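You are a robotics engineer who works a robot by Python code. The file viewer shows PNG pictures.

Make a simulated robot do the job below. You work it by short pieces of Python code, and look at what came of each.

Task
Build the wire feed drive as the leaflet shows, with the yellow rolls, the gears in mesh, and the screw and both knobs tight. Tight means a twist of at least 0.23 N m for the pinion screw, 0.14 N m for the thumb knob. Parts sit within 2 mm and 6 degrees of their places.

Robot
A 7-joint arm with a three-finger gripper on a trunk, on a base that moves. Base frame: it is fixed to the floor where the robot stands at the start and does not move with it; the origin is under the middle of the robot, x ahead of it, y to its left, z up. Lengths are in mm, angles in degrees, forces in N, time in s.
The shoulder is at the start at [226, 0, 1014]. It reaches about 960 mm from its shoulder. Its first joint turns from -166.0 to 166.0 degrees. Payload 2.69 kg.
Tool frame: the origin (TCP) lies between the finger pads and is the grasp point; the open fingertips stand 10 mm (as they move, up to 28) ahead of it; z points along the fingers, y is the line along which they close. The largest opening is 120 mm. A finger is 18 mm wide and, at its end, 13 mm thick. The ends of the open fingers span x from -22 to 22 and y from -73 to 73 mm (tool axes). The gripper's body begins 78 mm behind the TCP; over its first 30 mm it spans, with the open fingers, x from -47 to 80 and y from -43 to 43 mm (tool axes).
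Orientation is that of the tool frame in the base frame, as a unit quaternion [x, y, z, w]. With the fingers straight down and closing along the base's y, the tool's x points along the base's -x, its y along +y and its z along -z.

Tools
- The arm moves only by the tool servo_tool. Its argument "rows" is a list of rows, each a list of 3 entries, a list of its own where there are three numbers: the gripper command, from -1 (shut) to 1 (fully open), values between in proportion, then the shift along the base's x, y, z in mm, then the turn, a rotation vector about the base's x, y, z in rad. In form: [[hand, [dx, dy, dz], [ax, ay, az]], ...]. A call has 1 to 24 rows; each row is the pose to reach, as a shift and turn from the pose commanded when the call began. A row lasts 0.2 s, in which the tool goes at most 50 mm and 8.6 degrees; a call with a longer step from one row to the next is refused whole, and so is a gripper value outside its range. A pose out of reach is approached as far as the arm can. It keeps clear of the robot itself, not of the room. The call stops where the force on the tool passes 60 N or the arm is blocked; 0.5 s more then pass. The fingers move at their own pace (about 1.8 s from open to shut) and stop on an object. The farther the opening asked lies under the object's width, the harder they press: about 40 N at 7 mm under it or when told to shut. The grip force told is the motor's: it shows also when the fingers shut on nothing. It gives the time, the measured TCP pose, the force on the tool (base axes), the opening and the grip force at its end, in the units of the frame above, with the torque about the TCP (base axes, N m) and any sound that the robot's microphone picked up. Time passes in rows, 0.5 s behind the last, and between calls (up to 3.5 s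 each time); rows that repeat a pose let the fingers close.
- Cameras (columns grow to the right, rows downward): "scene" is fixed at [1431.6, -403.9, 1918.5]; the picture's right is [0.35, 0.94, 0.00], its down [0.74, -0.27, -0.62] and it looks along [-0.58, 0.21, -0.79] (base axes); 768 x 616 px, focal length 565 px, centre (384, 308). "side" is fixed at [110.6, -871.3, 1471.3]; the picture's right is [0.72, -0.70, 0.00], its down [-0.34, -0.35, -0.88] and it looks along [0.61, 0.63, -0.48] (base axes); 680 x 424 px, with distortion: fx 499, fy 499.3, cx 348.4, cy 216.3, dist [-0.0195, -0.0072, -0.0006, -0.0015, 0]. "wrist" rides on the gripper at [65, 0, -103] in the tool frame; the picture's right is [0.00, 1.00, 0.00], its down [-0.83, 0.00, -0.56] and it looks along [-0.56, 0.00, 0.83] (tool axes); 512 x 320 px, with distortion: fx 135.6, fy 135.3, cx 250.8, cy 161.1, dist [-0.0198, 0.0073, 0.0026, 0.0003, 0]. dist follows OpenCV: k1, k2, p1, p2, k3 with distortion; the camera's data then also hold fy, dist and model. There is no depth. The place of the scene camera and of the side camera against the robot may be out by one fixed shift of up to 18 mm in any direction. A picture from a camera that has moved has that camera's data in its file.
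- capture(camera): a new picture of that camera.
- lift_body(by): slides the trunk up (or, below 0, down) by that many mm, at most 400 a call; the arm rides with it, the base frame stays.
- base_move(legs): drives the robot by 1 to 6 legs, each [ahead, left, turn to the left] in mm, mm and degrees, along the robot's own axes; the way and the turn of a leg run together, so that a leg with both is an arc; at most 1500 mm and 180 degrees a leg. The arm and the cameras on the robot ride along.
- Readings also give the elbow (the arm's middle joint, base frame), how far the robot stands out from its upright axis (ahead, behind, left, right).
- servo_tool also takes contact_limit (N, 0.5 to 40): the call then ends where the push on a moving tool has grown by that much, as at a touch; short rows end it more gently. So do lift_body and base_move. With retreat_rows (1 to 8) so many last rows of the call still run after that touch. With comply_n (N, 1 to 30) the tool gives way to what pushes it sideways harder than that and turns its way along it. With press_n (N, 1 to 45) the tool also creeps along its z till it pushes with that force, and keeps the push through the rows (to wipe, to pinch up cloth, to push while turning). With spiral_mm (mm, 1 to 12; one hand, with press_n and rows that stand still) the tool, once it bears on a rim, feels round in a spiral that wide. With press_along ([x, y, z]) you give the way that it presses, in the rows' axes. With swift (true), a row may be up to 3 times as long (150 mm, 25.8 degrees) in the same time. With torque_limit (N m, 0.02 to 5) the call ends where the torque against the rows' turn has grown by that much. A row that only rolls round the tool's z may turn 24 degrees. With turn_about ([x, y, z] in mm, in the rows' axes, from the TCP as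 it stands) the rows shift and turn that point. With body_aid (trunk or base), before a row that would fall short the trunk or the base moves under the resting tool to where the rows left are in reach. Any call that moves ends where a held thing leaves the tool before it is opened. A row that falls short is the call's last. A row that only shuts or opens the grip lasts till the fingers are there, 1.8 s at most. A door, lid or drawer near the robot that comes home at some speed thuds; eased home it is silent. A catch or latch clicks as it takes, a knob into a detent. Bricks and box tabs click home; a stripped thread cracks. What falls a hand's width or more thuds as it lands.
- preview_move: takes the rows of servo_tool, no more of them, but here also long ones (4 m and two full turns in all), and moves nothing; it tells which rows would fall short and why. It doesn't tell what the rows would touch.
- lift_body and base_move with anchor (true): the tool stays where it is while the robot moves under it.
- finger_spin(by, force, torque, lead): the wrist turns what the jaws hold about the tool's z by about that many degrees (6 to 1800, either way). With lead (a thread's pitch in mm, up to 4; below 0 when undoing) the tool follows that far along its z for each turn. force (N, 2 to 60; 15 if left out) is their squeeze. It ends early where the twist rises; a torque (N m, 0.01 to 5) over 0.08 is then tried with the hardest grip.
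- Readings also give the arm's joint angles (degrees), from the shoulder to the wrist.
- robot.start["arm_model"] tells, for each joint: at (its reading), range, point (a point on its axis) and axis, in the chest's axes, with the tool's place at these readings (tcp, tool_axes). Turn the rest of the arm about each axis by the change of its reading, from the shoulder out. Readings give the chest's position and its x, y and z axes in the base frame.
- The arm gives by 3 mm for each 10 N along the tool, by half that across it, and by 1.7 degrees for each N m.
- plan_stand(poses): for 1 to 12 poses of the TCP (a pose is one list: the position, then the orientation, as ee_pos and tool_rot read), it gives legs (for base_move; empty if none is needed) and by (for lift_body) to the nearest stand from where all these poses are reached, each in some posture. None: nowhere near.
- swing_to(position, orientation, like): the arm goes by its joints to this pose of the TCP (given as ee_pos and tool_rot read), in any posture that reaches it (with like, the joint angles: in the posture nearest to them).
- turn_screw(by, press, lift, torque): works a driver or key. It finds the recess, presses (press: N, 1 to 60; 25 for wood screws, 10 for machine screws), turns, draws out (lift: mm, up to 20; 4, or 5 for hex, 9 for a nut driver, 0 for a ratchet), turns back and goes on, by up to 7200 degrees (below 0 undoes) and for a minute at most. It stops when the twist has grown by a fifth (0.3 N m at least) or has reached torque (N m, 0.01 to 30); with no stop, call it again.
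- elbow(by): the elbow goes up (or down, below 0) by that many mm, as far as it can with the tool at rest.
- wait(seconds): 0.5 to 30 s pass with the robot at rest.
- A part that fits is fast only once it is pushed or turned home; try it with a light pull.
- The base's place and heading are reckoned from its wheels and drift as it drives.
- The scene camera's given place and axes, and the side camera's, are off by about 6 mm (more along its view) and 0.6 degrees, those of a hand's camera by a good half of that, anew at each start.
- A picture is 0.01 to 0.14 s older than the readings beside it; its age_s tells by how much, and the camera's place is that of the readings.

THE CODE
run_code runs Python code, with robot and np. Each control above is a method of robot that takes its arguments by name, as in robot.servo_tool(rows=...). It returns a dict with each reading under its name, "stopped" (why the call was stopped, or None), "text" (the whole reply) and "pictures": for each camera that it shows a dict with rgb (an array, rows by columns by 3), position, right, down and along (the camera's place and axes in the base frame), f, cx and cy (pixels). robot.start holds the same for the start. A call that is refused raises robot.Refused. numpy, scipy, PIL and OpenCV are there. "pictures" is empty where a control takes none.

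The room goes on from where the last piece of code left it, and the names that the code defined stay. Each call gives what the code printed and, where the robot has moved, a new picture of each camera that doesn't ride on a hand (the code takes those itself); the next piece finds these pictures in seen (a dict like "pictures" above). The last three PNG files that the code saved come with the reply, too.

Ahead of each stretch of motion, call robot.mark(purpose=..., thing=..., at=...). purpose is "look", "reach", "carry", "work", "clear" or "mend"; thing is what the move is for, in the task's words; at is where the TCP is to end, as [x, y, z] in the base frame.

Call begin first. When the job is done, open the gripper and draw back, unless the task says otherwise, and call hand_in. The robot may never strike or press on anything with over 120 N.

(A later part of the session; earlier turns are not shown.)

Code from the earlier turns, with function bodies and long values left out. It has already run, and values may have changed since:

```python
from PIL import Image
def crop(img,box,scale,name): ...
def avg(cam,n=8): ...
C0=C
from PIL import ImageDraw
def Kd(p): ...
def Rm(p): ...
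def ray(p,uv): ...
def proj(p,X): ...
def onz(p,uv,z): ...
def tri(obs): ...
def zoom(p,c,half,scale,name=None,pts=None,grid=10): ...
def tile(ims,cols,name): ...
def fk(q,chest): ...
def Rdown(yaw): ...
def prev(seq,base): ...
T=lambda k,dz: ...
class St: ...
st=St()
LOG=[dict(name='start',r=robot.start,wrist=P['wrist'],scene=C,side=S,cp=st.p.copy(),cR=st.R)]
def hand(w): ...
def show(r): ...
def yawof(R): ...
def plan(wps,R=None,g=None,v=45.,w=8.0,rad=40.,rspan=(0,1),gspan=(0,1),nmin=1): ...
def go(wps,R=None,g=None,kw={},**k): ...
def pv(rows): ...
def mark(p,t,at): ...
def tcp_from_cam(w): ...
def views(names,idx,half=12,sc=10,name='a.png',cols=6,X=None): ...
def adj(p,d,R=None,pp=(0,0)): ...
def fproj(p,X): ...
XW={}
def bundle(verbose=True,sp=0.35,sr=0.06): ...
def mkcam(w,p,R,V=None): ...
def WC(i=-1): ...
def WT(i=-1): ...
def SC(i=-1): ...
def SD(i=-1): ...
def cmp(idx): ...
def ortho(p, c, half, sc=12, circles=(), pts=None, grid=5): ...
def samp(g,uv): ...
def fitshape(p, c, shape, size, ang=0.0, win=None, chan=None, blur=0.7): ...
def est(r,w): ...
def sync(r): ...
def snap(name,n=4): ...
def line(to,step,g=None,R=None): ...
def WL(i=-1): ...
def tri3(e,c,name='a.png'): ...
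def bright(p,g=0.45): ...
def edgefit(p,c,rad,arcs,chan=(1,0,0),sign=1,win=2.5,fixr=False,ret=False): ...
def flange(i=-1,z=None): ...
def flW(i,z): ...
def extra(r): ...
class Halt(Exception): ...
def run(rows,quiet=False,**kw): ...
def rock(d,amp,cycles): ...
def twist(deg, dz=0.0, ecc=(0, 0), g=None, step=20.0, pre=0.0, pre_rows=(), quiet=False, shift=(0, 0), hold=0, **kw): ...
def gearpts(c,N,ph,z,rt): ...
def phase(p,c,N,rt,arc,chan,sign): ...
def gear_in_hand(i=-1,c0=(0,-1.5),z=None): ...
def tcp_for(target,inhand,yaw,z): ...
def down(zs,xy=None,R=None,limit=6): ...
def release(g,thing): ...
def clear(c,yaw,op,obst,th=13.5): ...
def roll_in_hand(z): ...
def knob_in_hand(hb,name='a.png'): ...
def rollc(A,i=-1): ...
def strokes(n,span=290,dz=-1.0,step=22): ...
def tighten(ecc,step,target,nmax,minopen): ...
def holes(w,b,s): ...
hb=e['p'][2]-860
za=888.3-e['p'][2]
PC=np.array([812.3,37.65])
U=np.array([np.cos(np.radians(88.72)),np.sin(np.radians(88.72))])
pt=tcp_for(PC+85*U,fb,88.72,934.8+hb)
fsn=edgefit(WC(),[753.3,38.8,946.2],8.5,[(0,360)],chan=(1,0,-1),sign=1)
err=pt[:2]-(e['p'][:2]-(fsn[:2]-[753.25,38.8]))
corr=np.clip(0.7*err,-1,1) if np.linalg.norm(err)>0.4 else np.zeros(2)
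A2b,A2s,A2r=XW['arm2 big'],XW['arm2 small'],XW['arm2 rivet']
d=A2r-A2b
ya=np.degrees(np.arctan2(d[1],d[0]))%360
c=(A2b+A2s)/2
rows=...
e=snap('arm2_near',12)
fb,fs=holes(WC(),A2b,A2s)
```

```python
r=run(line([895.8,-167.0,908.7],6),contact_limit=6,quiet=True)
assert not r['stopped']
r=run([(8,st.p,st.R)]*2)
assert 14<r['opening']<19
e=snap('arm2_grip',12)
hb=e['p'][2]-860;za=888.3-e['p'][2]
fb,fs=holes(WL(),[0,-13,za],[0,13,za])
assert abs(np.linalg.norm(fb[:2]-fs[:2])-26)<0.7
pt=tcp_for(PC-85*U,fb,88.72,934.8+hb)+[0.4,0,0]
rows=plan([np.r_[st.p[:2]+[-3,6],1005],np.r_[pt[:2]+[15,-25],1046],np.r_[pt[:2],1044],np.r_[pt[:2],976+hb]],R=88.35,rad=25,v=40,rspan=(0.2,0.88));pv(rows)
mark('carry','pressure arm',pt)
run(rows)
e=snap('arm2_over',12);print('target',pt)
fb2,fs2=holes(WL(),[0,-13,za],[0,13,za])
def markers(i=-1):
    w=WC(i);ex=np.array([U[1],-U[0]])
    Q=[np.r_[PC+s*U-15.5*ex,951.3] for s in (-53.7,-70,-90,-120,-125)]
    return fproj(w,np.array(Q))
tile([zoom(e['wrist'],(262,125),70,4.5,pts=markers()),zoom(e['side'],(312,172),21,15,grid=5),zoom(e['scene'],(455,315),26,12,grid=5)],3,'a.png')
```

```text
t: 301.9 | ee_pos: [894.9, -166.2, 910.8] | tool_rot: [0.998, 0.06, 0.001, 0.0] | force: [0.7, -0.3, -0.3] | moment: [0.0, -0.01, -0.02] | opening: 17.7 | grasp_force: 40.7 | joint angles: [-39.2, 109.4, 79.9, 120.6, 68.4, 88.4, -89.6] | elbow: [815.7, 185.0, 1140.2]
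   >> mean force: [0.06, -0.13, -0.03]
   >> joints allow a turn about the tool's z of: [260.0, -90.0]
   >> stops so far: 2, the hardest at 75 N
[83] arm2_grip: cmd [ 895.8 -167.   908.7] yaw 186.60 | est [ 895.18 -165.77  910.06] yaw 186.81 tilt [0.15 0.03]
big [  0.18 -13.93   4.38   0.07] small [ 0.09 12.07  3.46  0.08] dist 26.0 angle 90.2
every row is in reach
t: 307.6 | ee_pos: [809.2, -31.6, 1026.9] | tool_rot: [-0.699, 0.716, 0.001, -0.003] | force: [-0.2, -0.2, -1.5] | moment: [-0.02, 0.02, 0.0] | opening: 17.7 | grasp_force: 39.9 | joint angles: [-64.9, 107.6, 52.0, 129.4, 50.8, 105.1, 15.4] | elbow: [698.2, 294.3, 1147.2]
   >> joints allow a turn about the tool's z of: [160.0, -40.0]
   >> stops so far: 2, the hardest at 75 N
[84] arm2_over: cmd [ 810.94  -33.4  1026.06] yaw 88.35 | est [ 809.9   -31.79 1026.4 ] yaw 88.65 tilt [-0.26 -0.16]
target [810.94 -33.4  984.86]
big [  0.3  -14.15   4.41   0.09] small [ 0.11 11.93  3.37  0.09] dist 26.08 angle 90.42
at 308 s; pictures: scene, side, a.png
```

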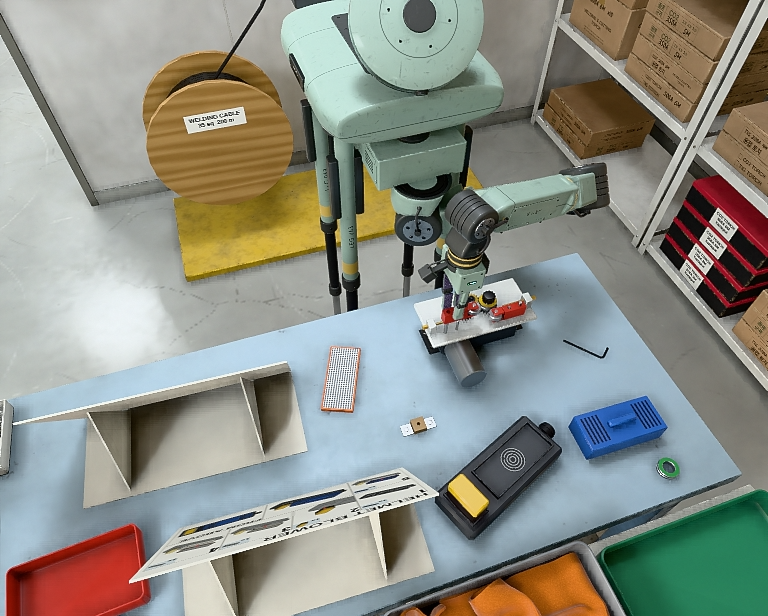

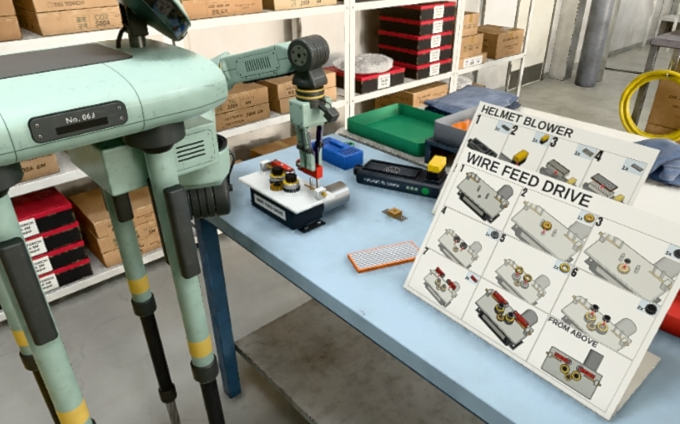

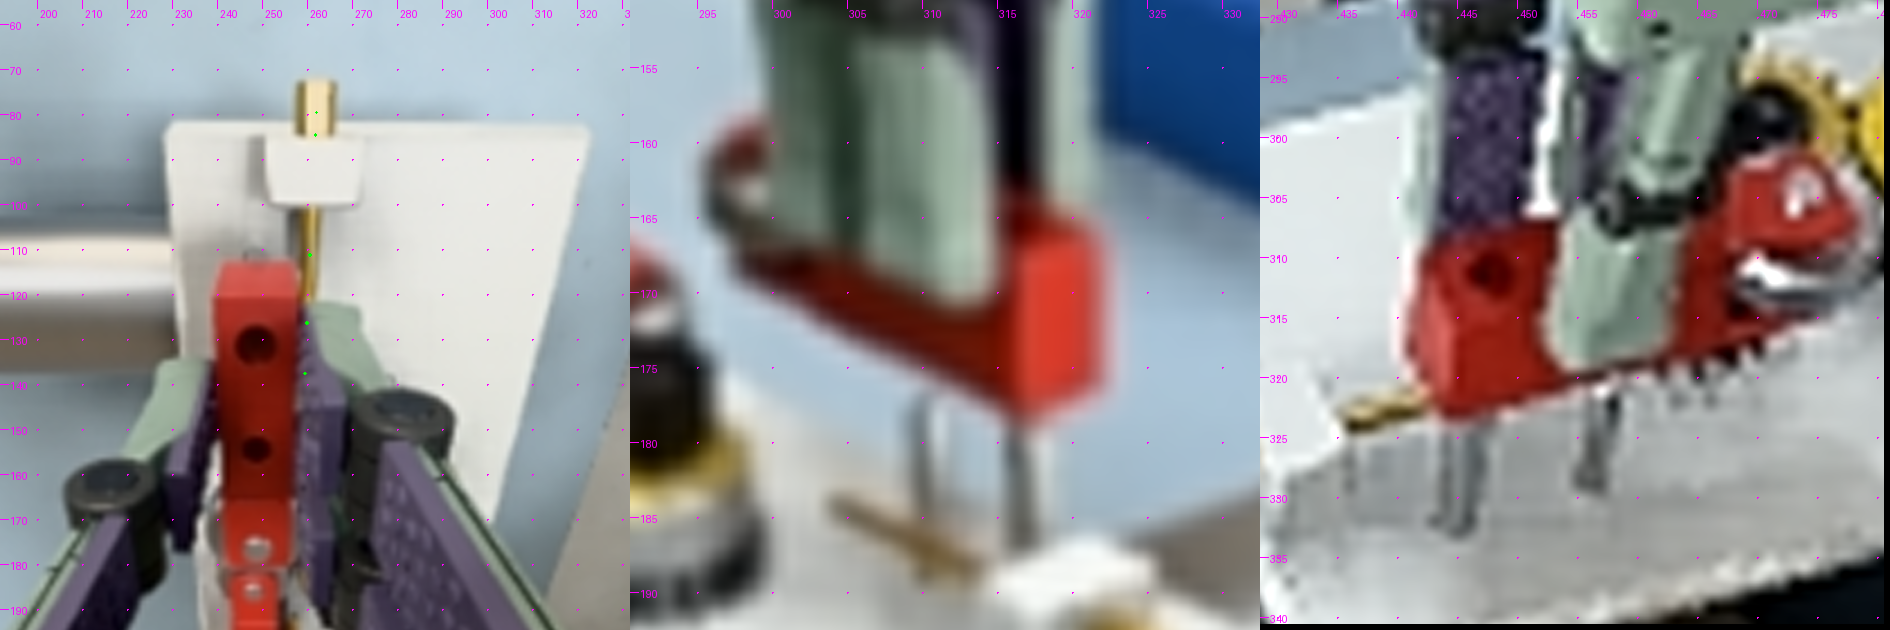

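```python
def edge_y(i,xr,y0,z,win=4):
    w=WC(i);g=w['rgb'].astype(float)@np.array([1,0,-1.]);xs=np.linspace(*xr,25);ys=np.linspace(-win,win,81);ex=np.array([U[1],-U[0]])
    Q=PC+xs[:,None,None]*ex+(y0+ys)[None,:,None]*U;X=np.concatenate([Q,np.full(Q.shape[:2]+(1,),z)],-1)
    I=samp(g,fproj(w,X)).mean(0);d=abs(np.gradient(I));d=np.clip(d-0.4*d.max(),0,None);return round(y0+(d*ys).sum()/d.sum(),2)
print('left edge',[edge_y(i,(-85,-70),122,935) for i in (2,3,79)],'right edge',edge_y(84,(-85,-50),-122,935))
print('tube/block junction',[edge_y(i,(-16,-15),-103,959) for i in (3,84)])
r=down([1024.5,1023],xy=pt[:2]+[0.2,-1.0])
e=snap('arm2_close',8)
print('right edge',edge_y(85,(-85,-50),-122,935),'junction',edge_y(85,(-16,-15),-103,959))
zoom(e['wrist'],(256,105),30,12,'a.png',pts=markers(),grid=5)
```

```text
left edge [np.float64(120.39), np.float64(120.35), np.float64(120.43)] right edge -122.48
tube/block junction [np.float64(-102.44), np.float64(-103.89)]
t: 308.4 | ee_pos: [810.4, -33.8, 1023.6] | tool_rot: [-0.699, 0.716, 0.001, -0.003] | force: [-0.9, 0.4, -0.9] | moment: [-0.03, 0.05, 0.01] | opening: 17.7 | grasp_force: 40.6 | joint angles: [-64.7, 107.5, 52.4, 129.5, 51.1, 104.8, 15.3] | elbow: [701.1, 289.3, 1143.5]
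   >> joints allow a turn about the tool's z of: [160.0, -40.0]
   >> stops so far: 2, the hardest at 75 N
[85] arm2_close: cmd [ 811.14  -34.4  1023.  ] yaw 88.35 | est [ 810.81  -33.27 1023.24] yaw 88.63 tilt [-0.28 -0.2 ]
right edge -122.57 junction -103.91
at 308 s; pictures: scene, side, a.png
```

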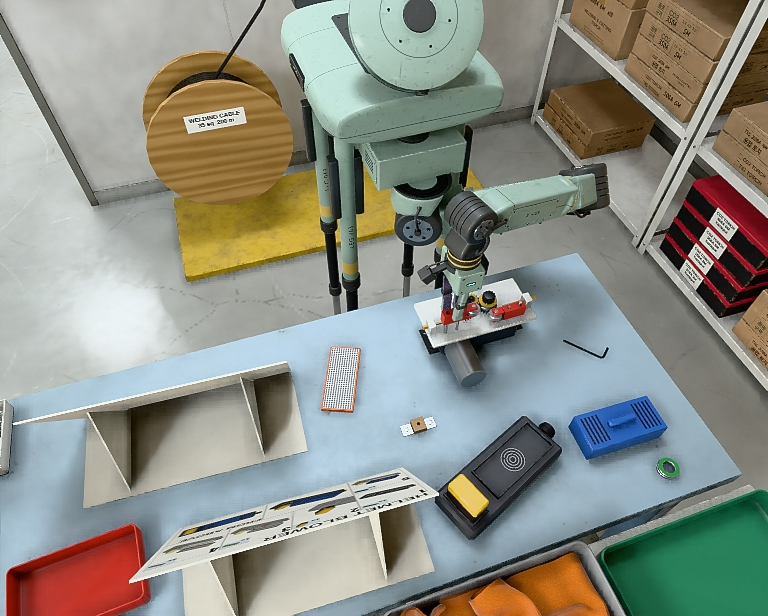

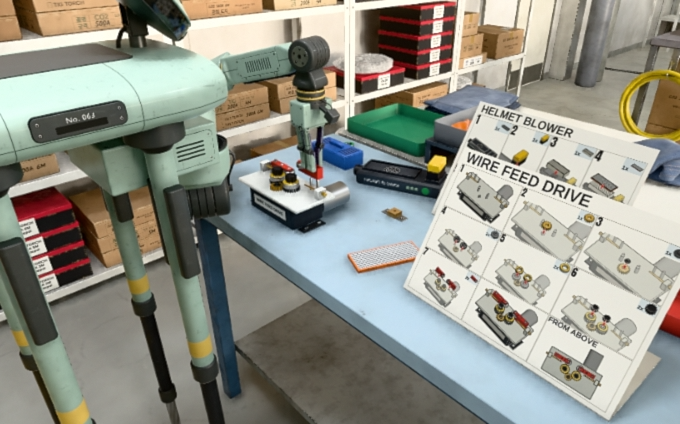

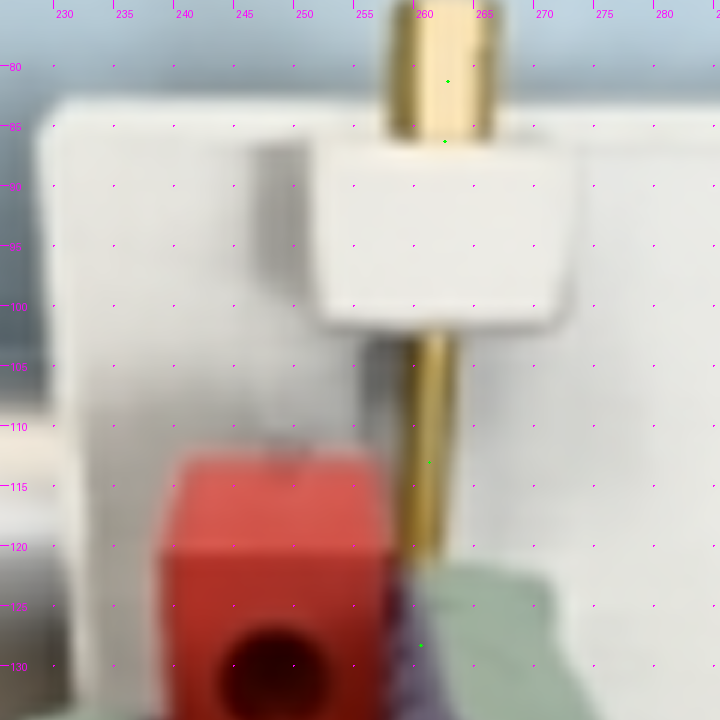

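```python
r=down([1021.5,1020,1018,1016,1014,1011,1007,1003,999,995,991,988,986,984.5,983,981.5,980,978.5],xy=st.p[:2]+[-0.1,0.3])
e=snap('arm2_down',8);print('bottom',e['p'][2]-hb)
holes(WL(),[0,-13,za],[0,13,za])
tile([zoom(e['wrist'],(262,145),55,5.5),zoom(e['side'],(305,182),21,14,grid=5),zoom(e['scene'],(457,320),26,11,grid=5)],3,'a.png')
```

```text
t: 312.5 | ee_pos: [810.8, -33.1, 984.8] | tool_rot: [-0.699, 0.715, 0.0, -0.001] | force: [0.6, -0.9, 0.7] | moment: [-0.1, -0.05, 0.03] | opening: 17.7 | grasp_force: 40.2 | joint angles: [-65.3, 104.8, 56.6, 134.1, 55.6, 101.8, 14.5] | elbow: [703.4, 300.4, 1127.2]
   >> joints allow a turn about the tool's z of: [160.0, -50.0]
   >> stops so far: 2, the hardest at 75 N
   >> stopped in row 18: the force on the tool changed by as much as was asked; the commanded pose now lies on the row's line, as far along as the tool got
   STOPPED stopped in row 18: the force on the tool changed by as much as was asked; the commanded pose now lies on the row's line, as far along as the tool got
[86] arm2_down: cmd [811.04 -34.1  984.59] yaw 88.35 | est [810.76 -32.61 984.59] yaw 88.72 tilt [-0.09 -0.01]
bottom 934.5316453114596
big [  0.59 -13.87   5.38   0.1 ] small [ 0.61 12.39  4.19  0.16] dist 26.26 angle 89.97
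at 312 s; pictures: scene, side, a.png
```

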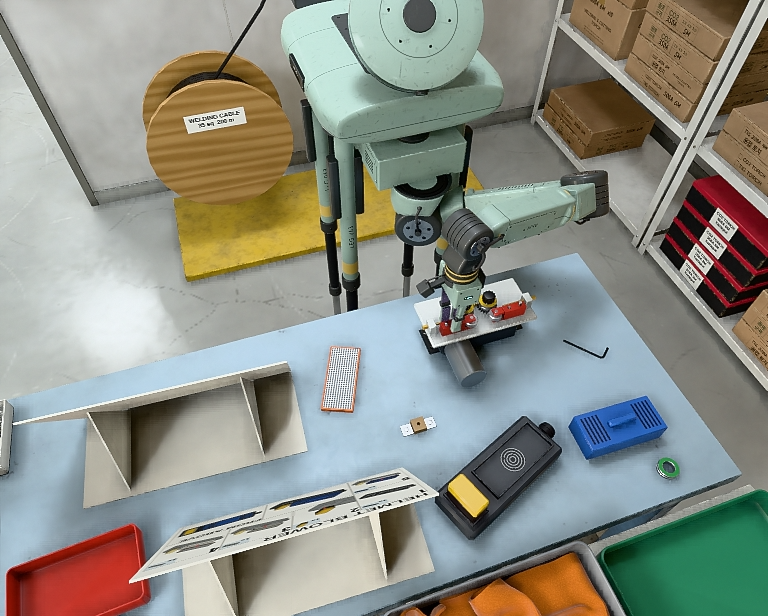

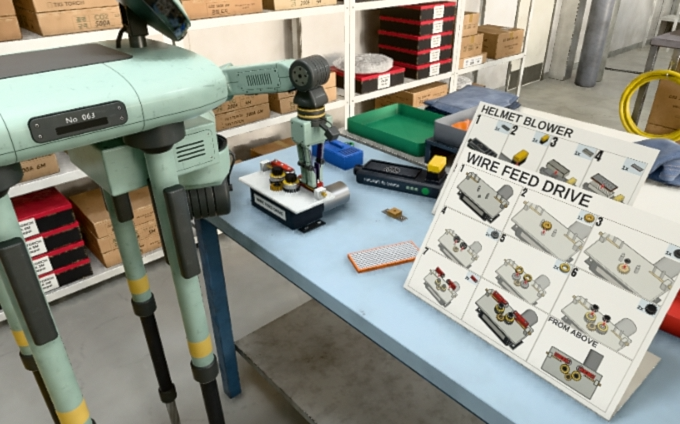

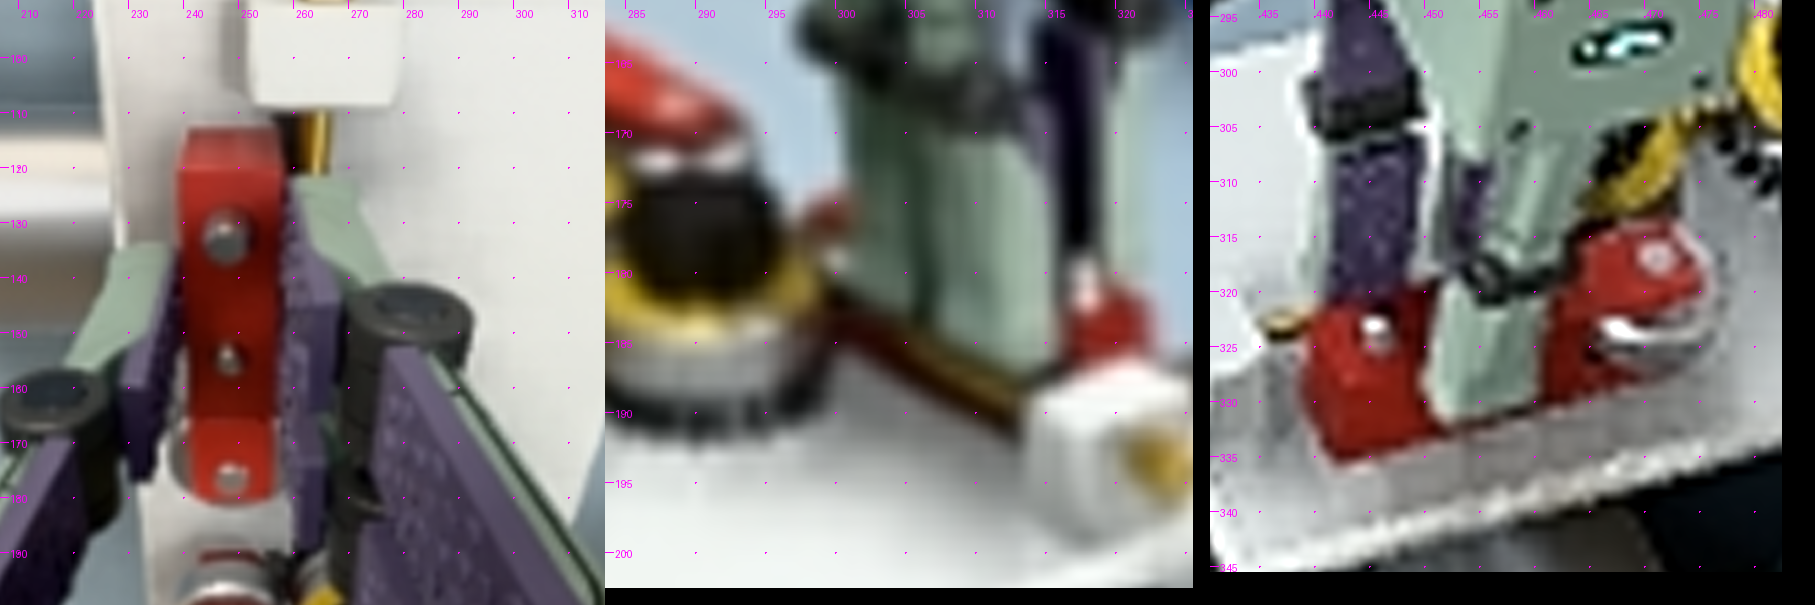

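```python
release(25,'pressure arm')
mark('clear','wire feed drive',[800,105,1100])
rows=plan([st.p+[0,0,55],(800,105,1100)],R=90,g=120,gspan=(0.3,1),rad=25);pv(rows)
run(rows)
e=snap('final',12)
ortho(WC(),[785,37,955],130,5,grid=0).save('a.png')
tile([zoom(e['side'],(290,182),(52,34),7.5,grid=5),zoom(e['scene'],(478,312),(65,42),6,grid=5)],1,'b.png')
tile([Image.fromarray(C0['rgb'][230:]),Image.fromarray(e['scene']['rgb'][230:]),Image.fromarray(np.clip(abs(C0['rgb'][230:].astype(int)-e['scene']['rgb'][230:])*2,0,255).astype(np.uint8))],1,'c.png')
```

```text
release [-0.2, -0.3, 0.1] 24.8 0.1
every row is in reach
t: 314.7 | ee_pos: [799.7, 106.7, 1101.1] | tool_rot: [0.707, -0.707, -0.001, 0.001] | force: [0.4, 0.5, -0.6] | moment: [-0.01, 0.03, 0.0] | opening: 114.9 | grasp_force: 0.1 | joint angles: [-89.3, 112.0, 46.2, 118.1, 46.5, 113.0, 43.1] | elbow: [561.4, 325.0, 1173.6]
   >> joints allow a turn about the tool's z of: [130.0, 0.0]
   >> stops so far: 2, the hardest at 75 N
[87] final: cmd [ 800.  105. 1100.] yaw 90.00 | est [ 800.78  107.08 1100.83] yaw 89.99 tilt [-0.11 -0.05]
at 315 s; pictures: scene, side, a.png, b.png, c.png
```

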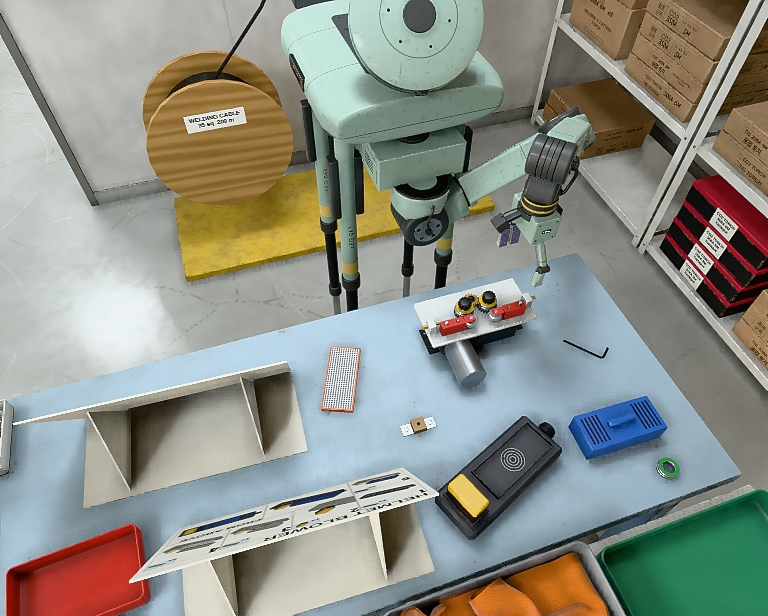

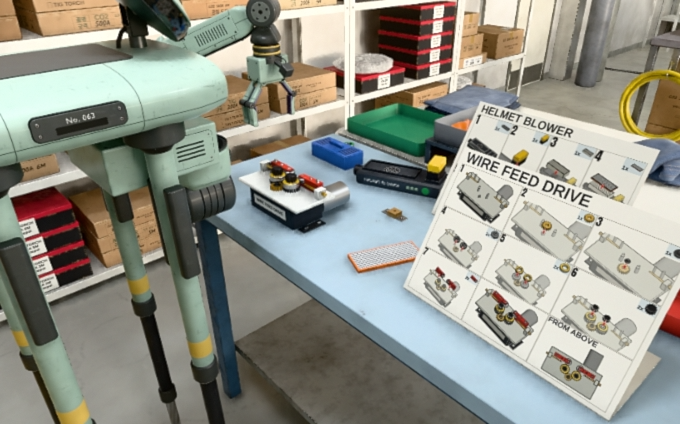

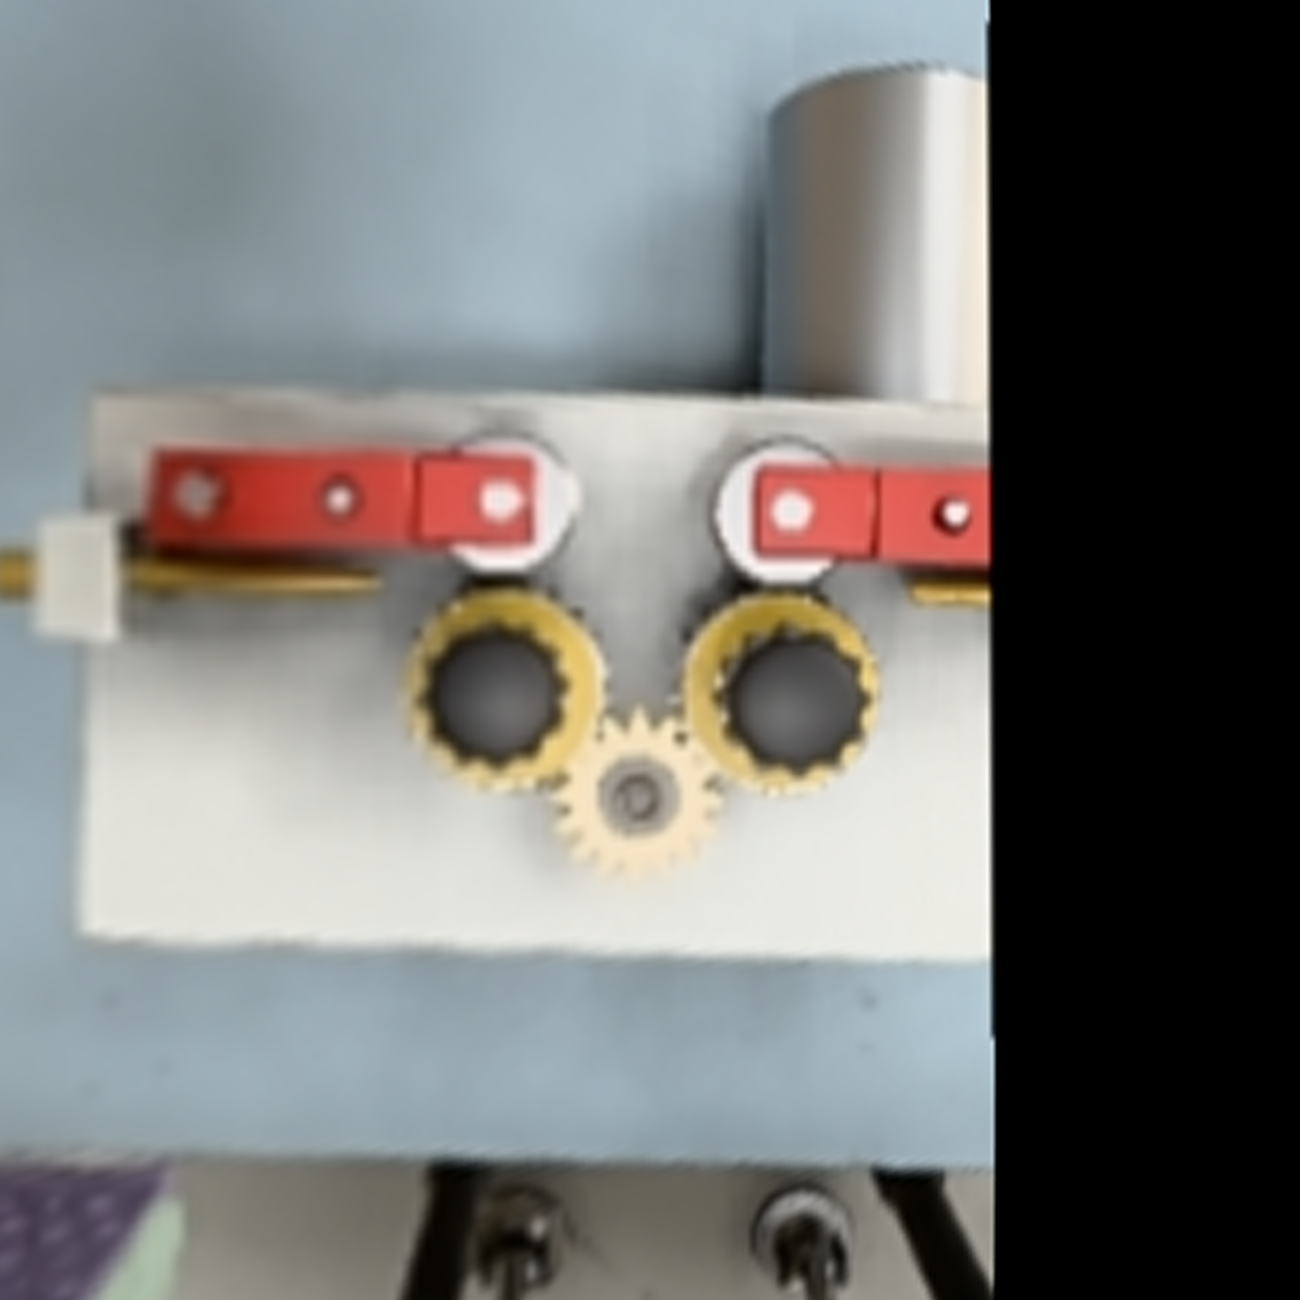

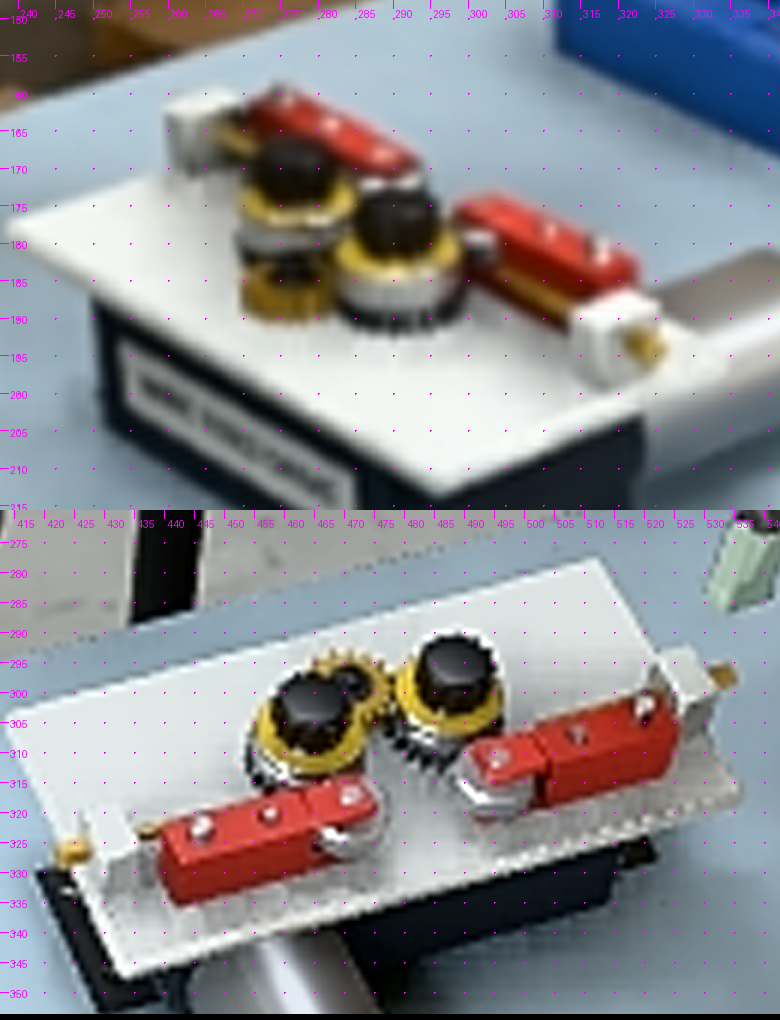

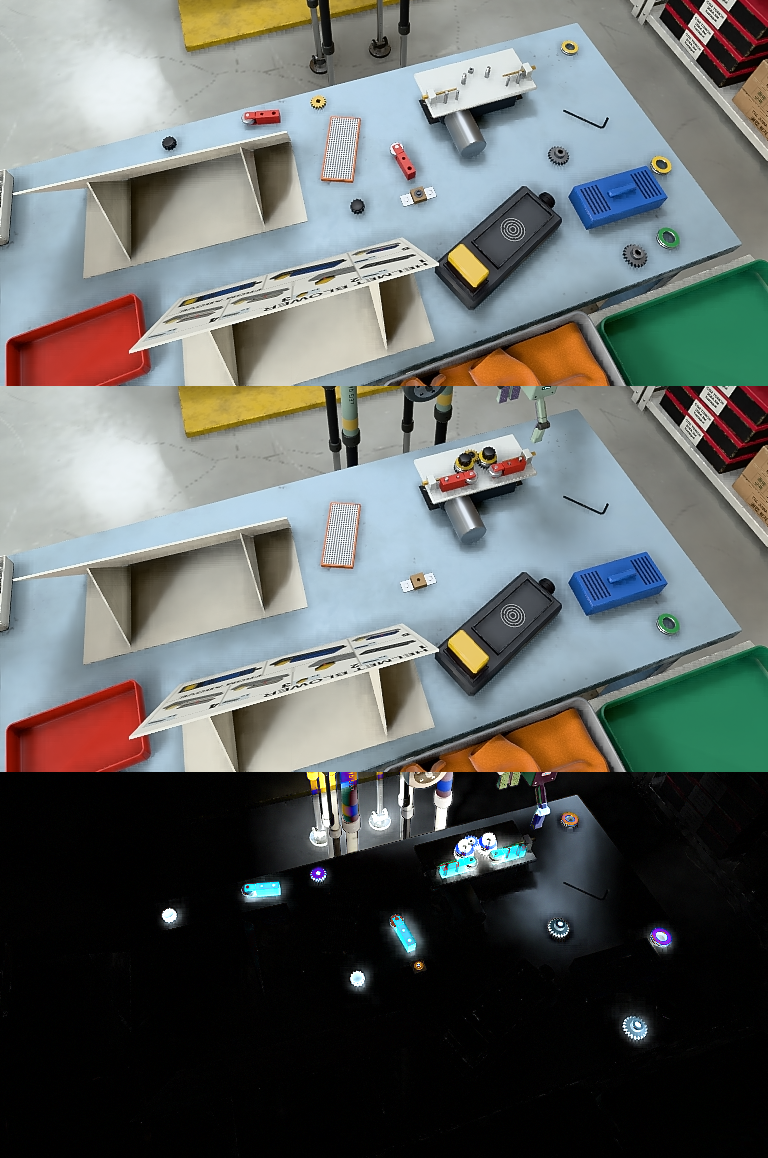

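```python
FR=[19,21,25,27,29,32,38,39,43,46,50,52,55,56,59,60,61,65,66,72,73,74,75,76,79,80,81,87]
ims=[]
for i in FR:
    w=WC(i);uv=fproj(w,np.array([753.3,38.8,952.0]))
    if not(5<uv[0]<506 and 5<uv[1]<230):continue
    im=np.array(ortho(w,[753.3,38.8,952.0],7,16,grid=0).convert('L')).astype(float)
    c=im[40:-40,40:-40];lo,hi=np.percentile(c,1),np.percentile(c,97)
    im=Image.fromarray(np.clip((im-lo)/(hi-lo+1e-6)*230,0,255).astype(np.uint8)).convert('RGB');ImageDraw.Draw(im).text((4,4),f"{i} {LOG[i]['name']} {hi-lo:.0f}",fill=(255,0,0));ims.append(im)
tile(ims,7,'a.png')
```

```text
at 315 s; pictures: a.png
```

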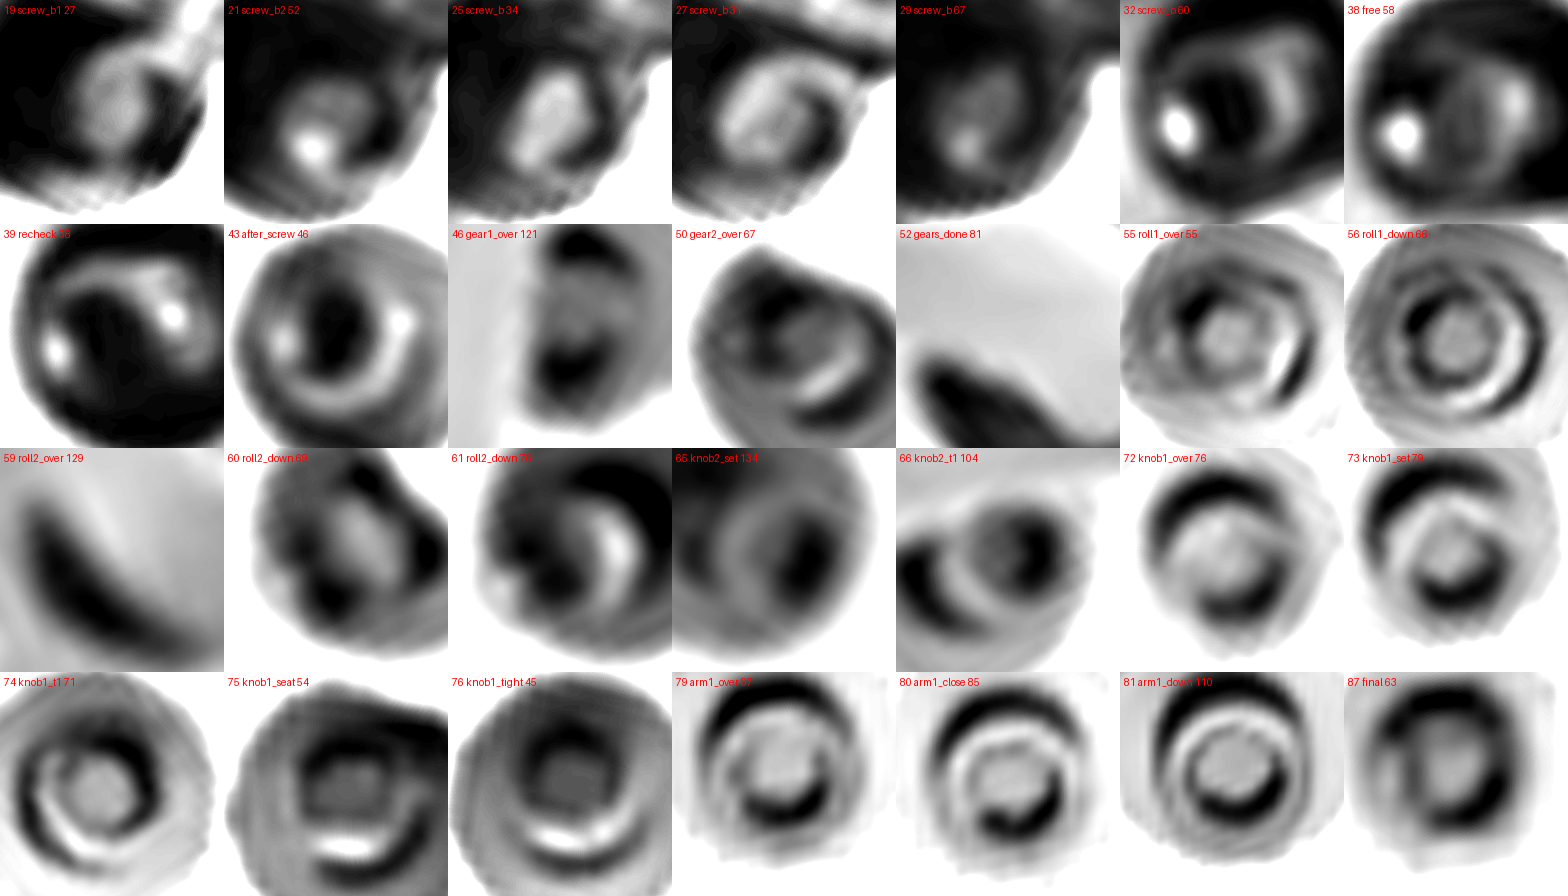

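```python
print(st.p, st.R.as_quat(), st.g)
print(st.r['text'])
print(robot.start.keys())
print(robot.start['arm_model'])
```

```text
[ 800.  105. 1100.] [-0.71  0.71  0.    0.  ] 120
t: 314.7
ee_pos: [799.7, 106.7, 1101.1]
tool_rot: [0.707, -0.707, -0.001, 0.001]
force: [0.4, 0.5, -0.6]
moment: [-0.01, 0.03, 0.0]
opening: 114.9
grasp_force: 0.1
joint angles: [-89.3, 112.0, 46.2, 118.1, 46.5, 113.0, 43.1]
elbow: [561.4, 325.0, 1173.6]
joints allow a turn about the tool's z of: [130.0, 0.0]
trunk travel left (down, up): [-593.0, 20.0]
robot x, y, heading: [302.4, -0.5, 0.1]
stands out: [573.0, 306.0, 400.0, 306.0]
chest position: [433.4, -1.1, 1015.9]
chest axes: [[1.0, 0.0016, 0.0], [-0.0016, 1.0, -0.0001], [0.0, 0.0001, 1.0]]
stops so far: 2, the hardest at 75 N
dict_keys(['stopped', 'text', 't', 'ee_pos', 'tool_rot', 'force', 'moment', 'opening', 'grasp_force', 'joint angles', 'elbow', 'trunk travel left (down, up)', 'robot x, y, heading', 'stands out', 'chest position', 'chest axes', 'pictures', 'arm_model'])
{'at': [-100.23, 101.23, 56.27, 126.75, 59.42, 108.66, 144.92], 'range': [[-164.0, 164.0], [-66.0, 124.0], [-147.0, 147.0], [2.0, 147.0], [-164.0, 164.0], [-115.0, 115.0], [-172.0, 172.0]], 'point': [[100.0, 0.0, 100.0], [100.0, 0.0, 0.0], [81.2, 104.2, 21.0], [66.8, 348.9, 89.3], [168.9, 314.4, 143.2], [358.7, 181.1, 221.5], [358.7, 181.1, 151.5]], 'axis': [[0.0, 0.0, -1.0], [0.9841, 0.1777, 0.0], [-0.1743, 0.9653, 0.1947], [0.5177, 0.258, -0.8157], [0.7754, -0.5445, 0.3199], [0.5747, 0.8184, 0.0], [0.0, 0.0, -1.0]], 'slides': [False, False, False, False, False, False, False], 'tcp': [358.7, 181.1, -13.9], 'tool_axes': [[-1.0, 0.0, 0.0], [0.0, 1.0, 0.0], [0.0, 0.0, -1.0]]}
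at 315 s; pictures: none, as the robot has not moved
```

```python
e=snap('prekey',n=8)
i=len(LOG)-1
Image.fromarray(e['scene']['rgb']).resize((1536,1232),Image.LANCZOS).save('a.png')
Image.fromarray(e['side']['rgb']).resize((1360,848),Image.LANCZOS).save('b.png')
Image.fromarray(e['wrist']['rgb']).resize((1536,960),Image.LANCZOS).save('c.png')
```

```text
[88] prekey: cmd [ 800.  105. 1100.] yaw 90.00 | est [ 800.78  107.08 1100.83] yaw 89.99 tilt [-0.11 -0.05]
at 315 s; pictures: a.png, b.png, c.png
```

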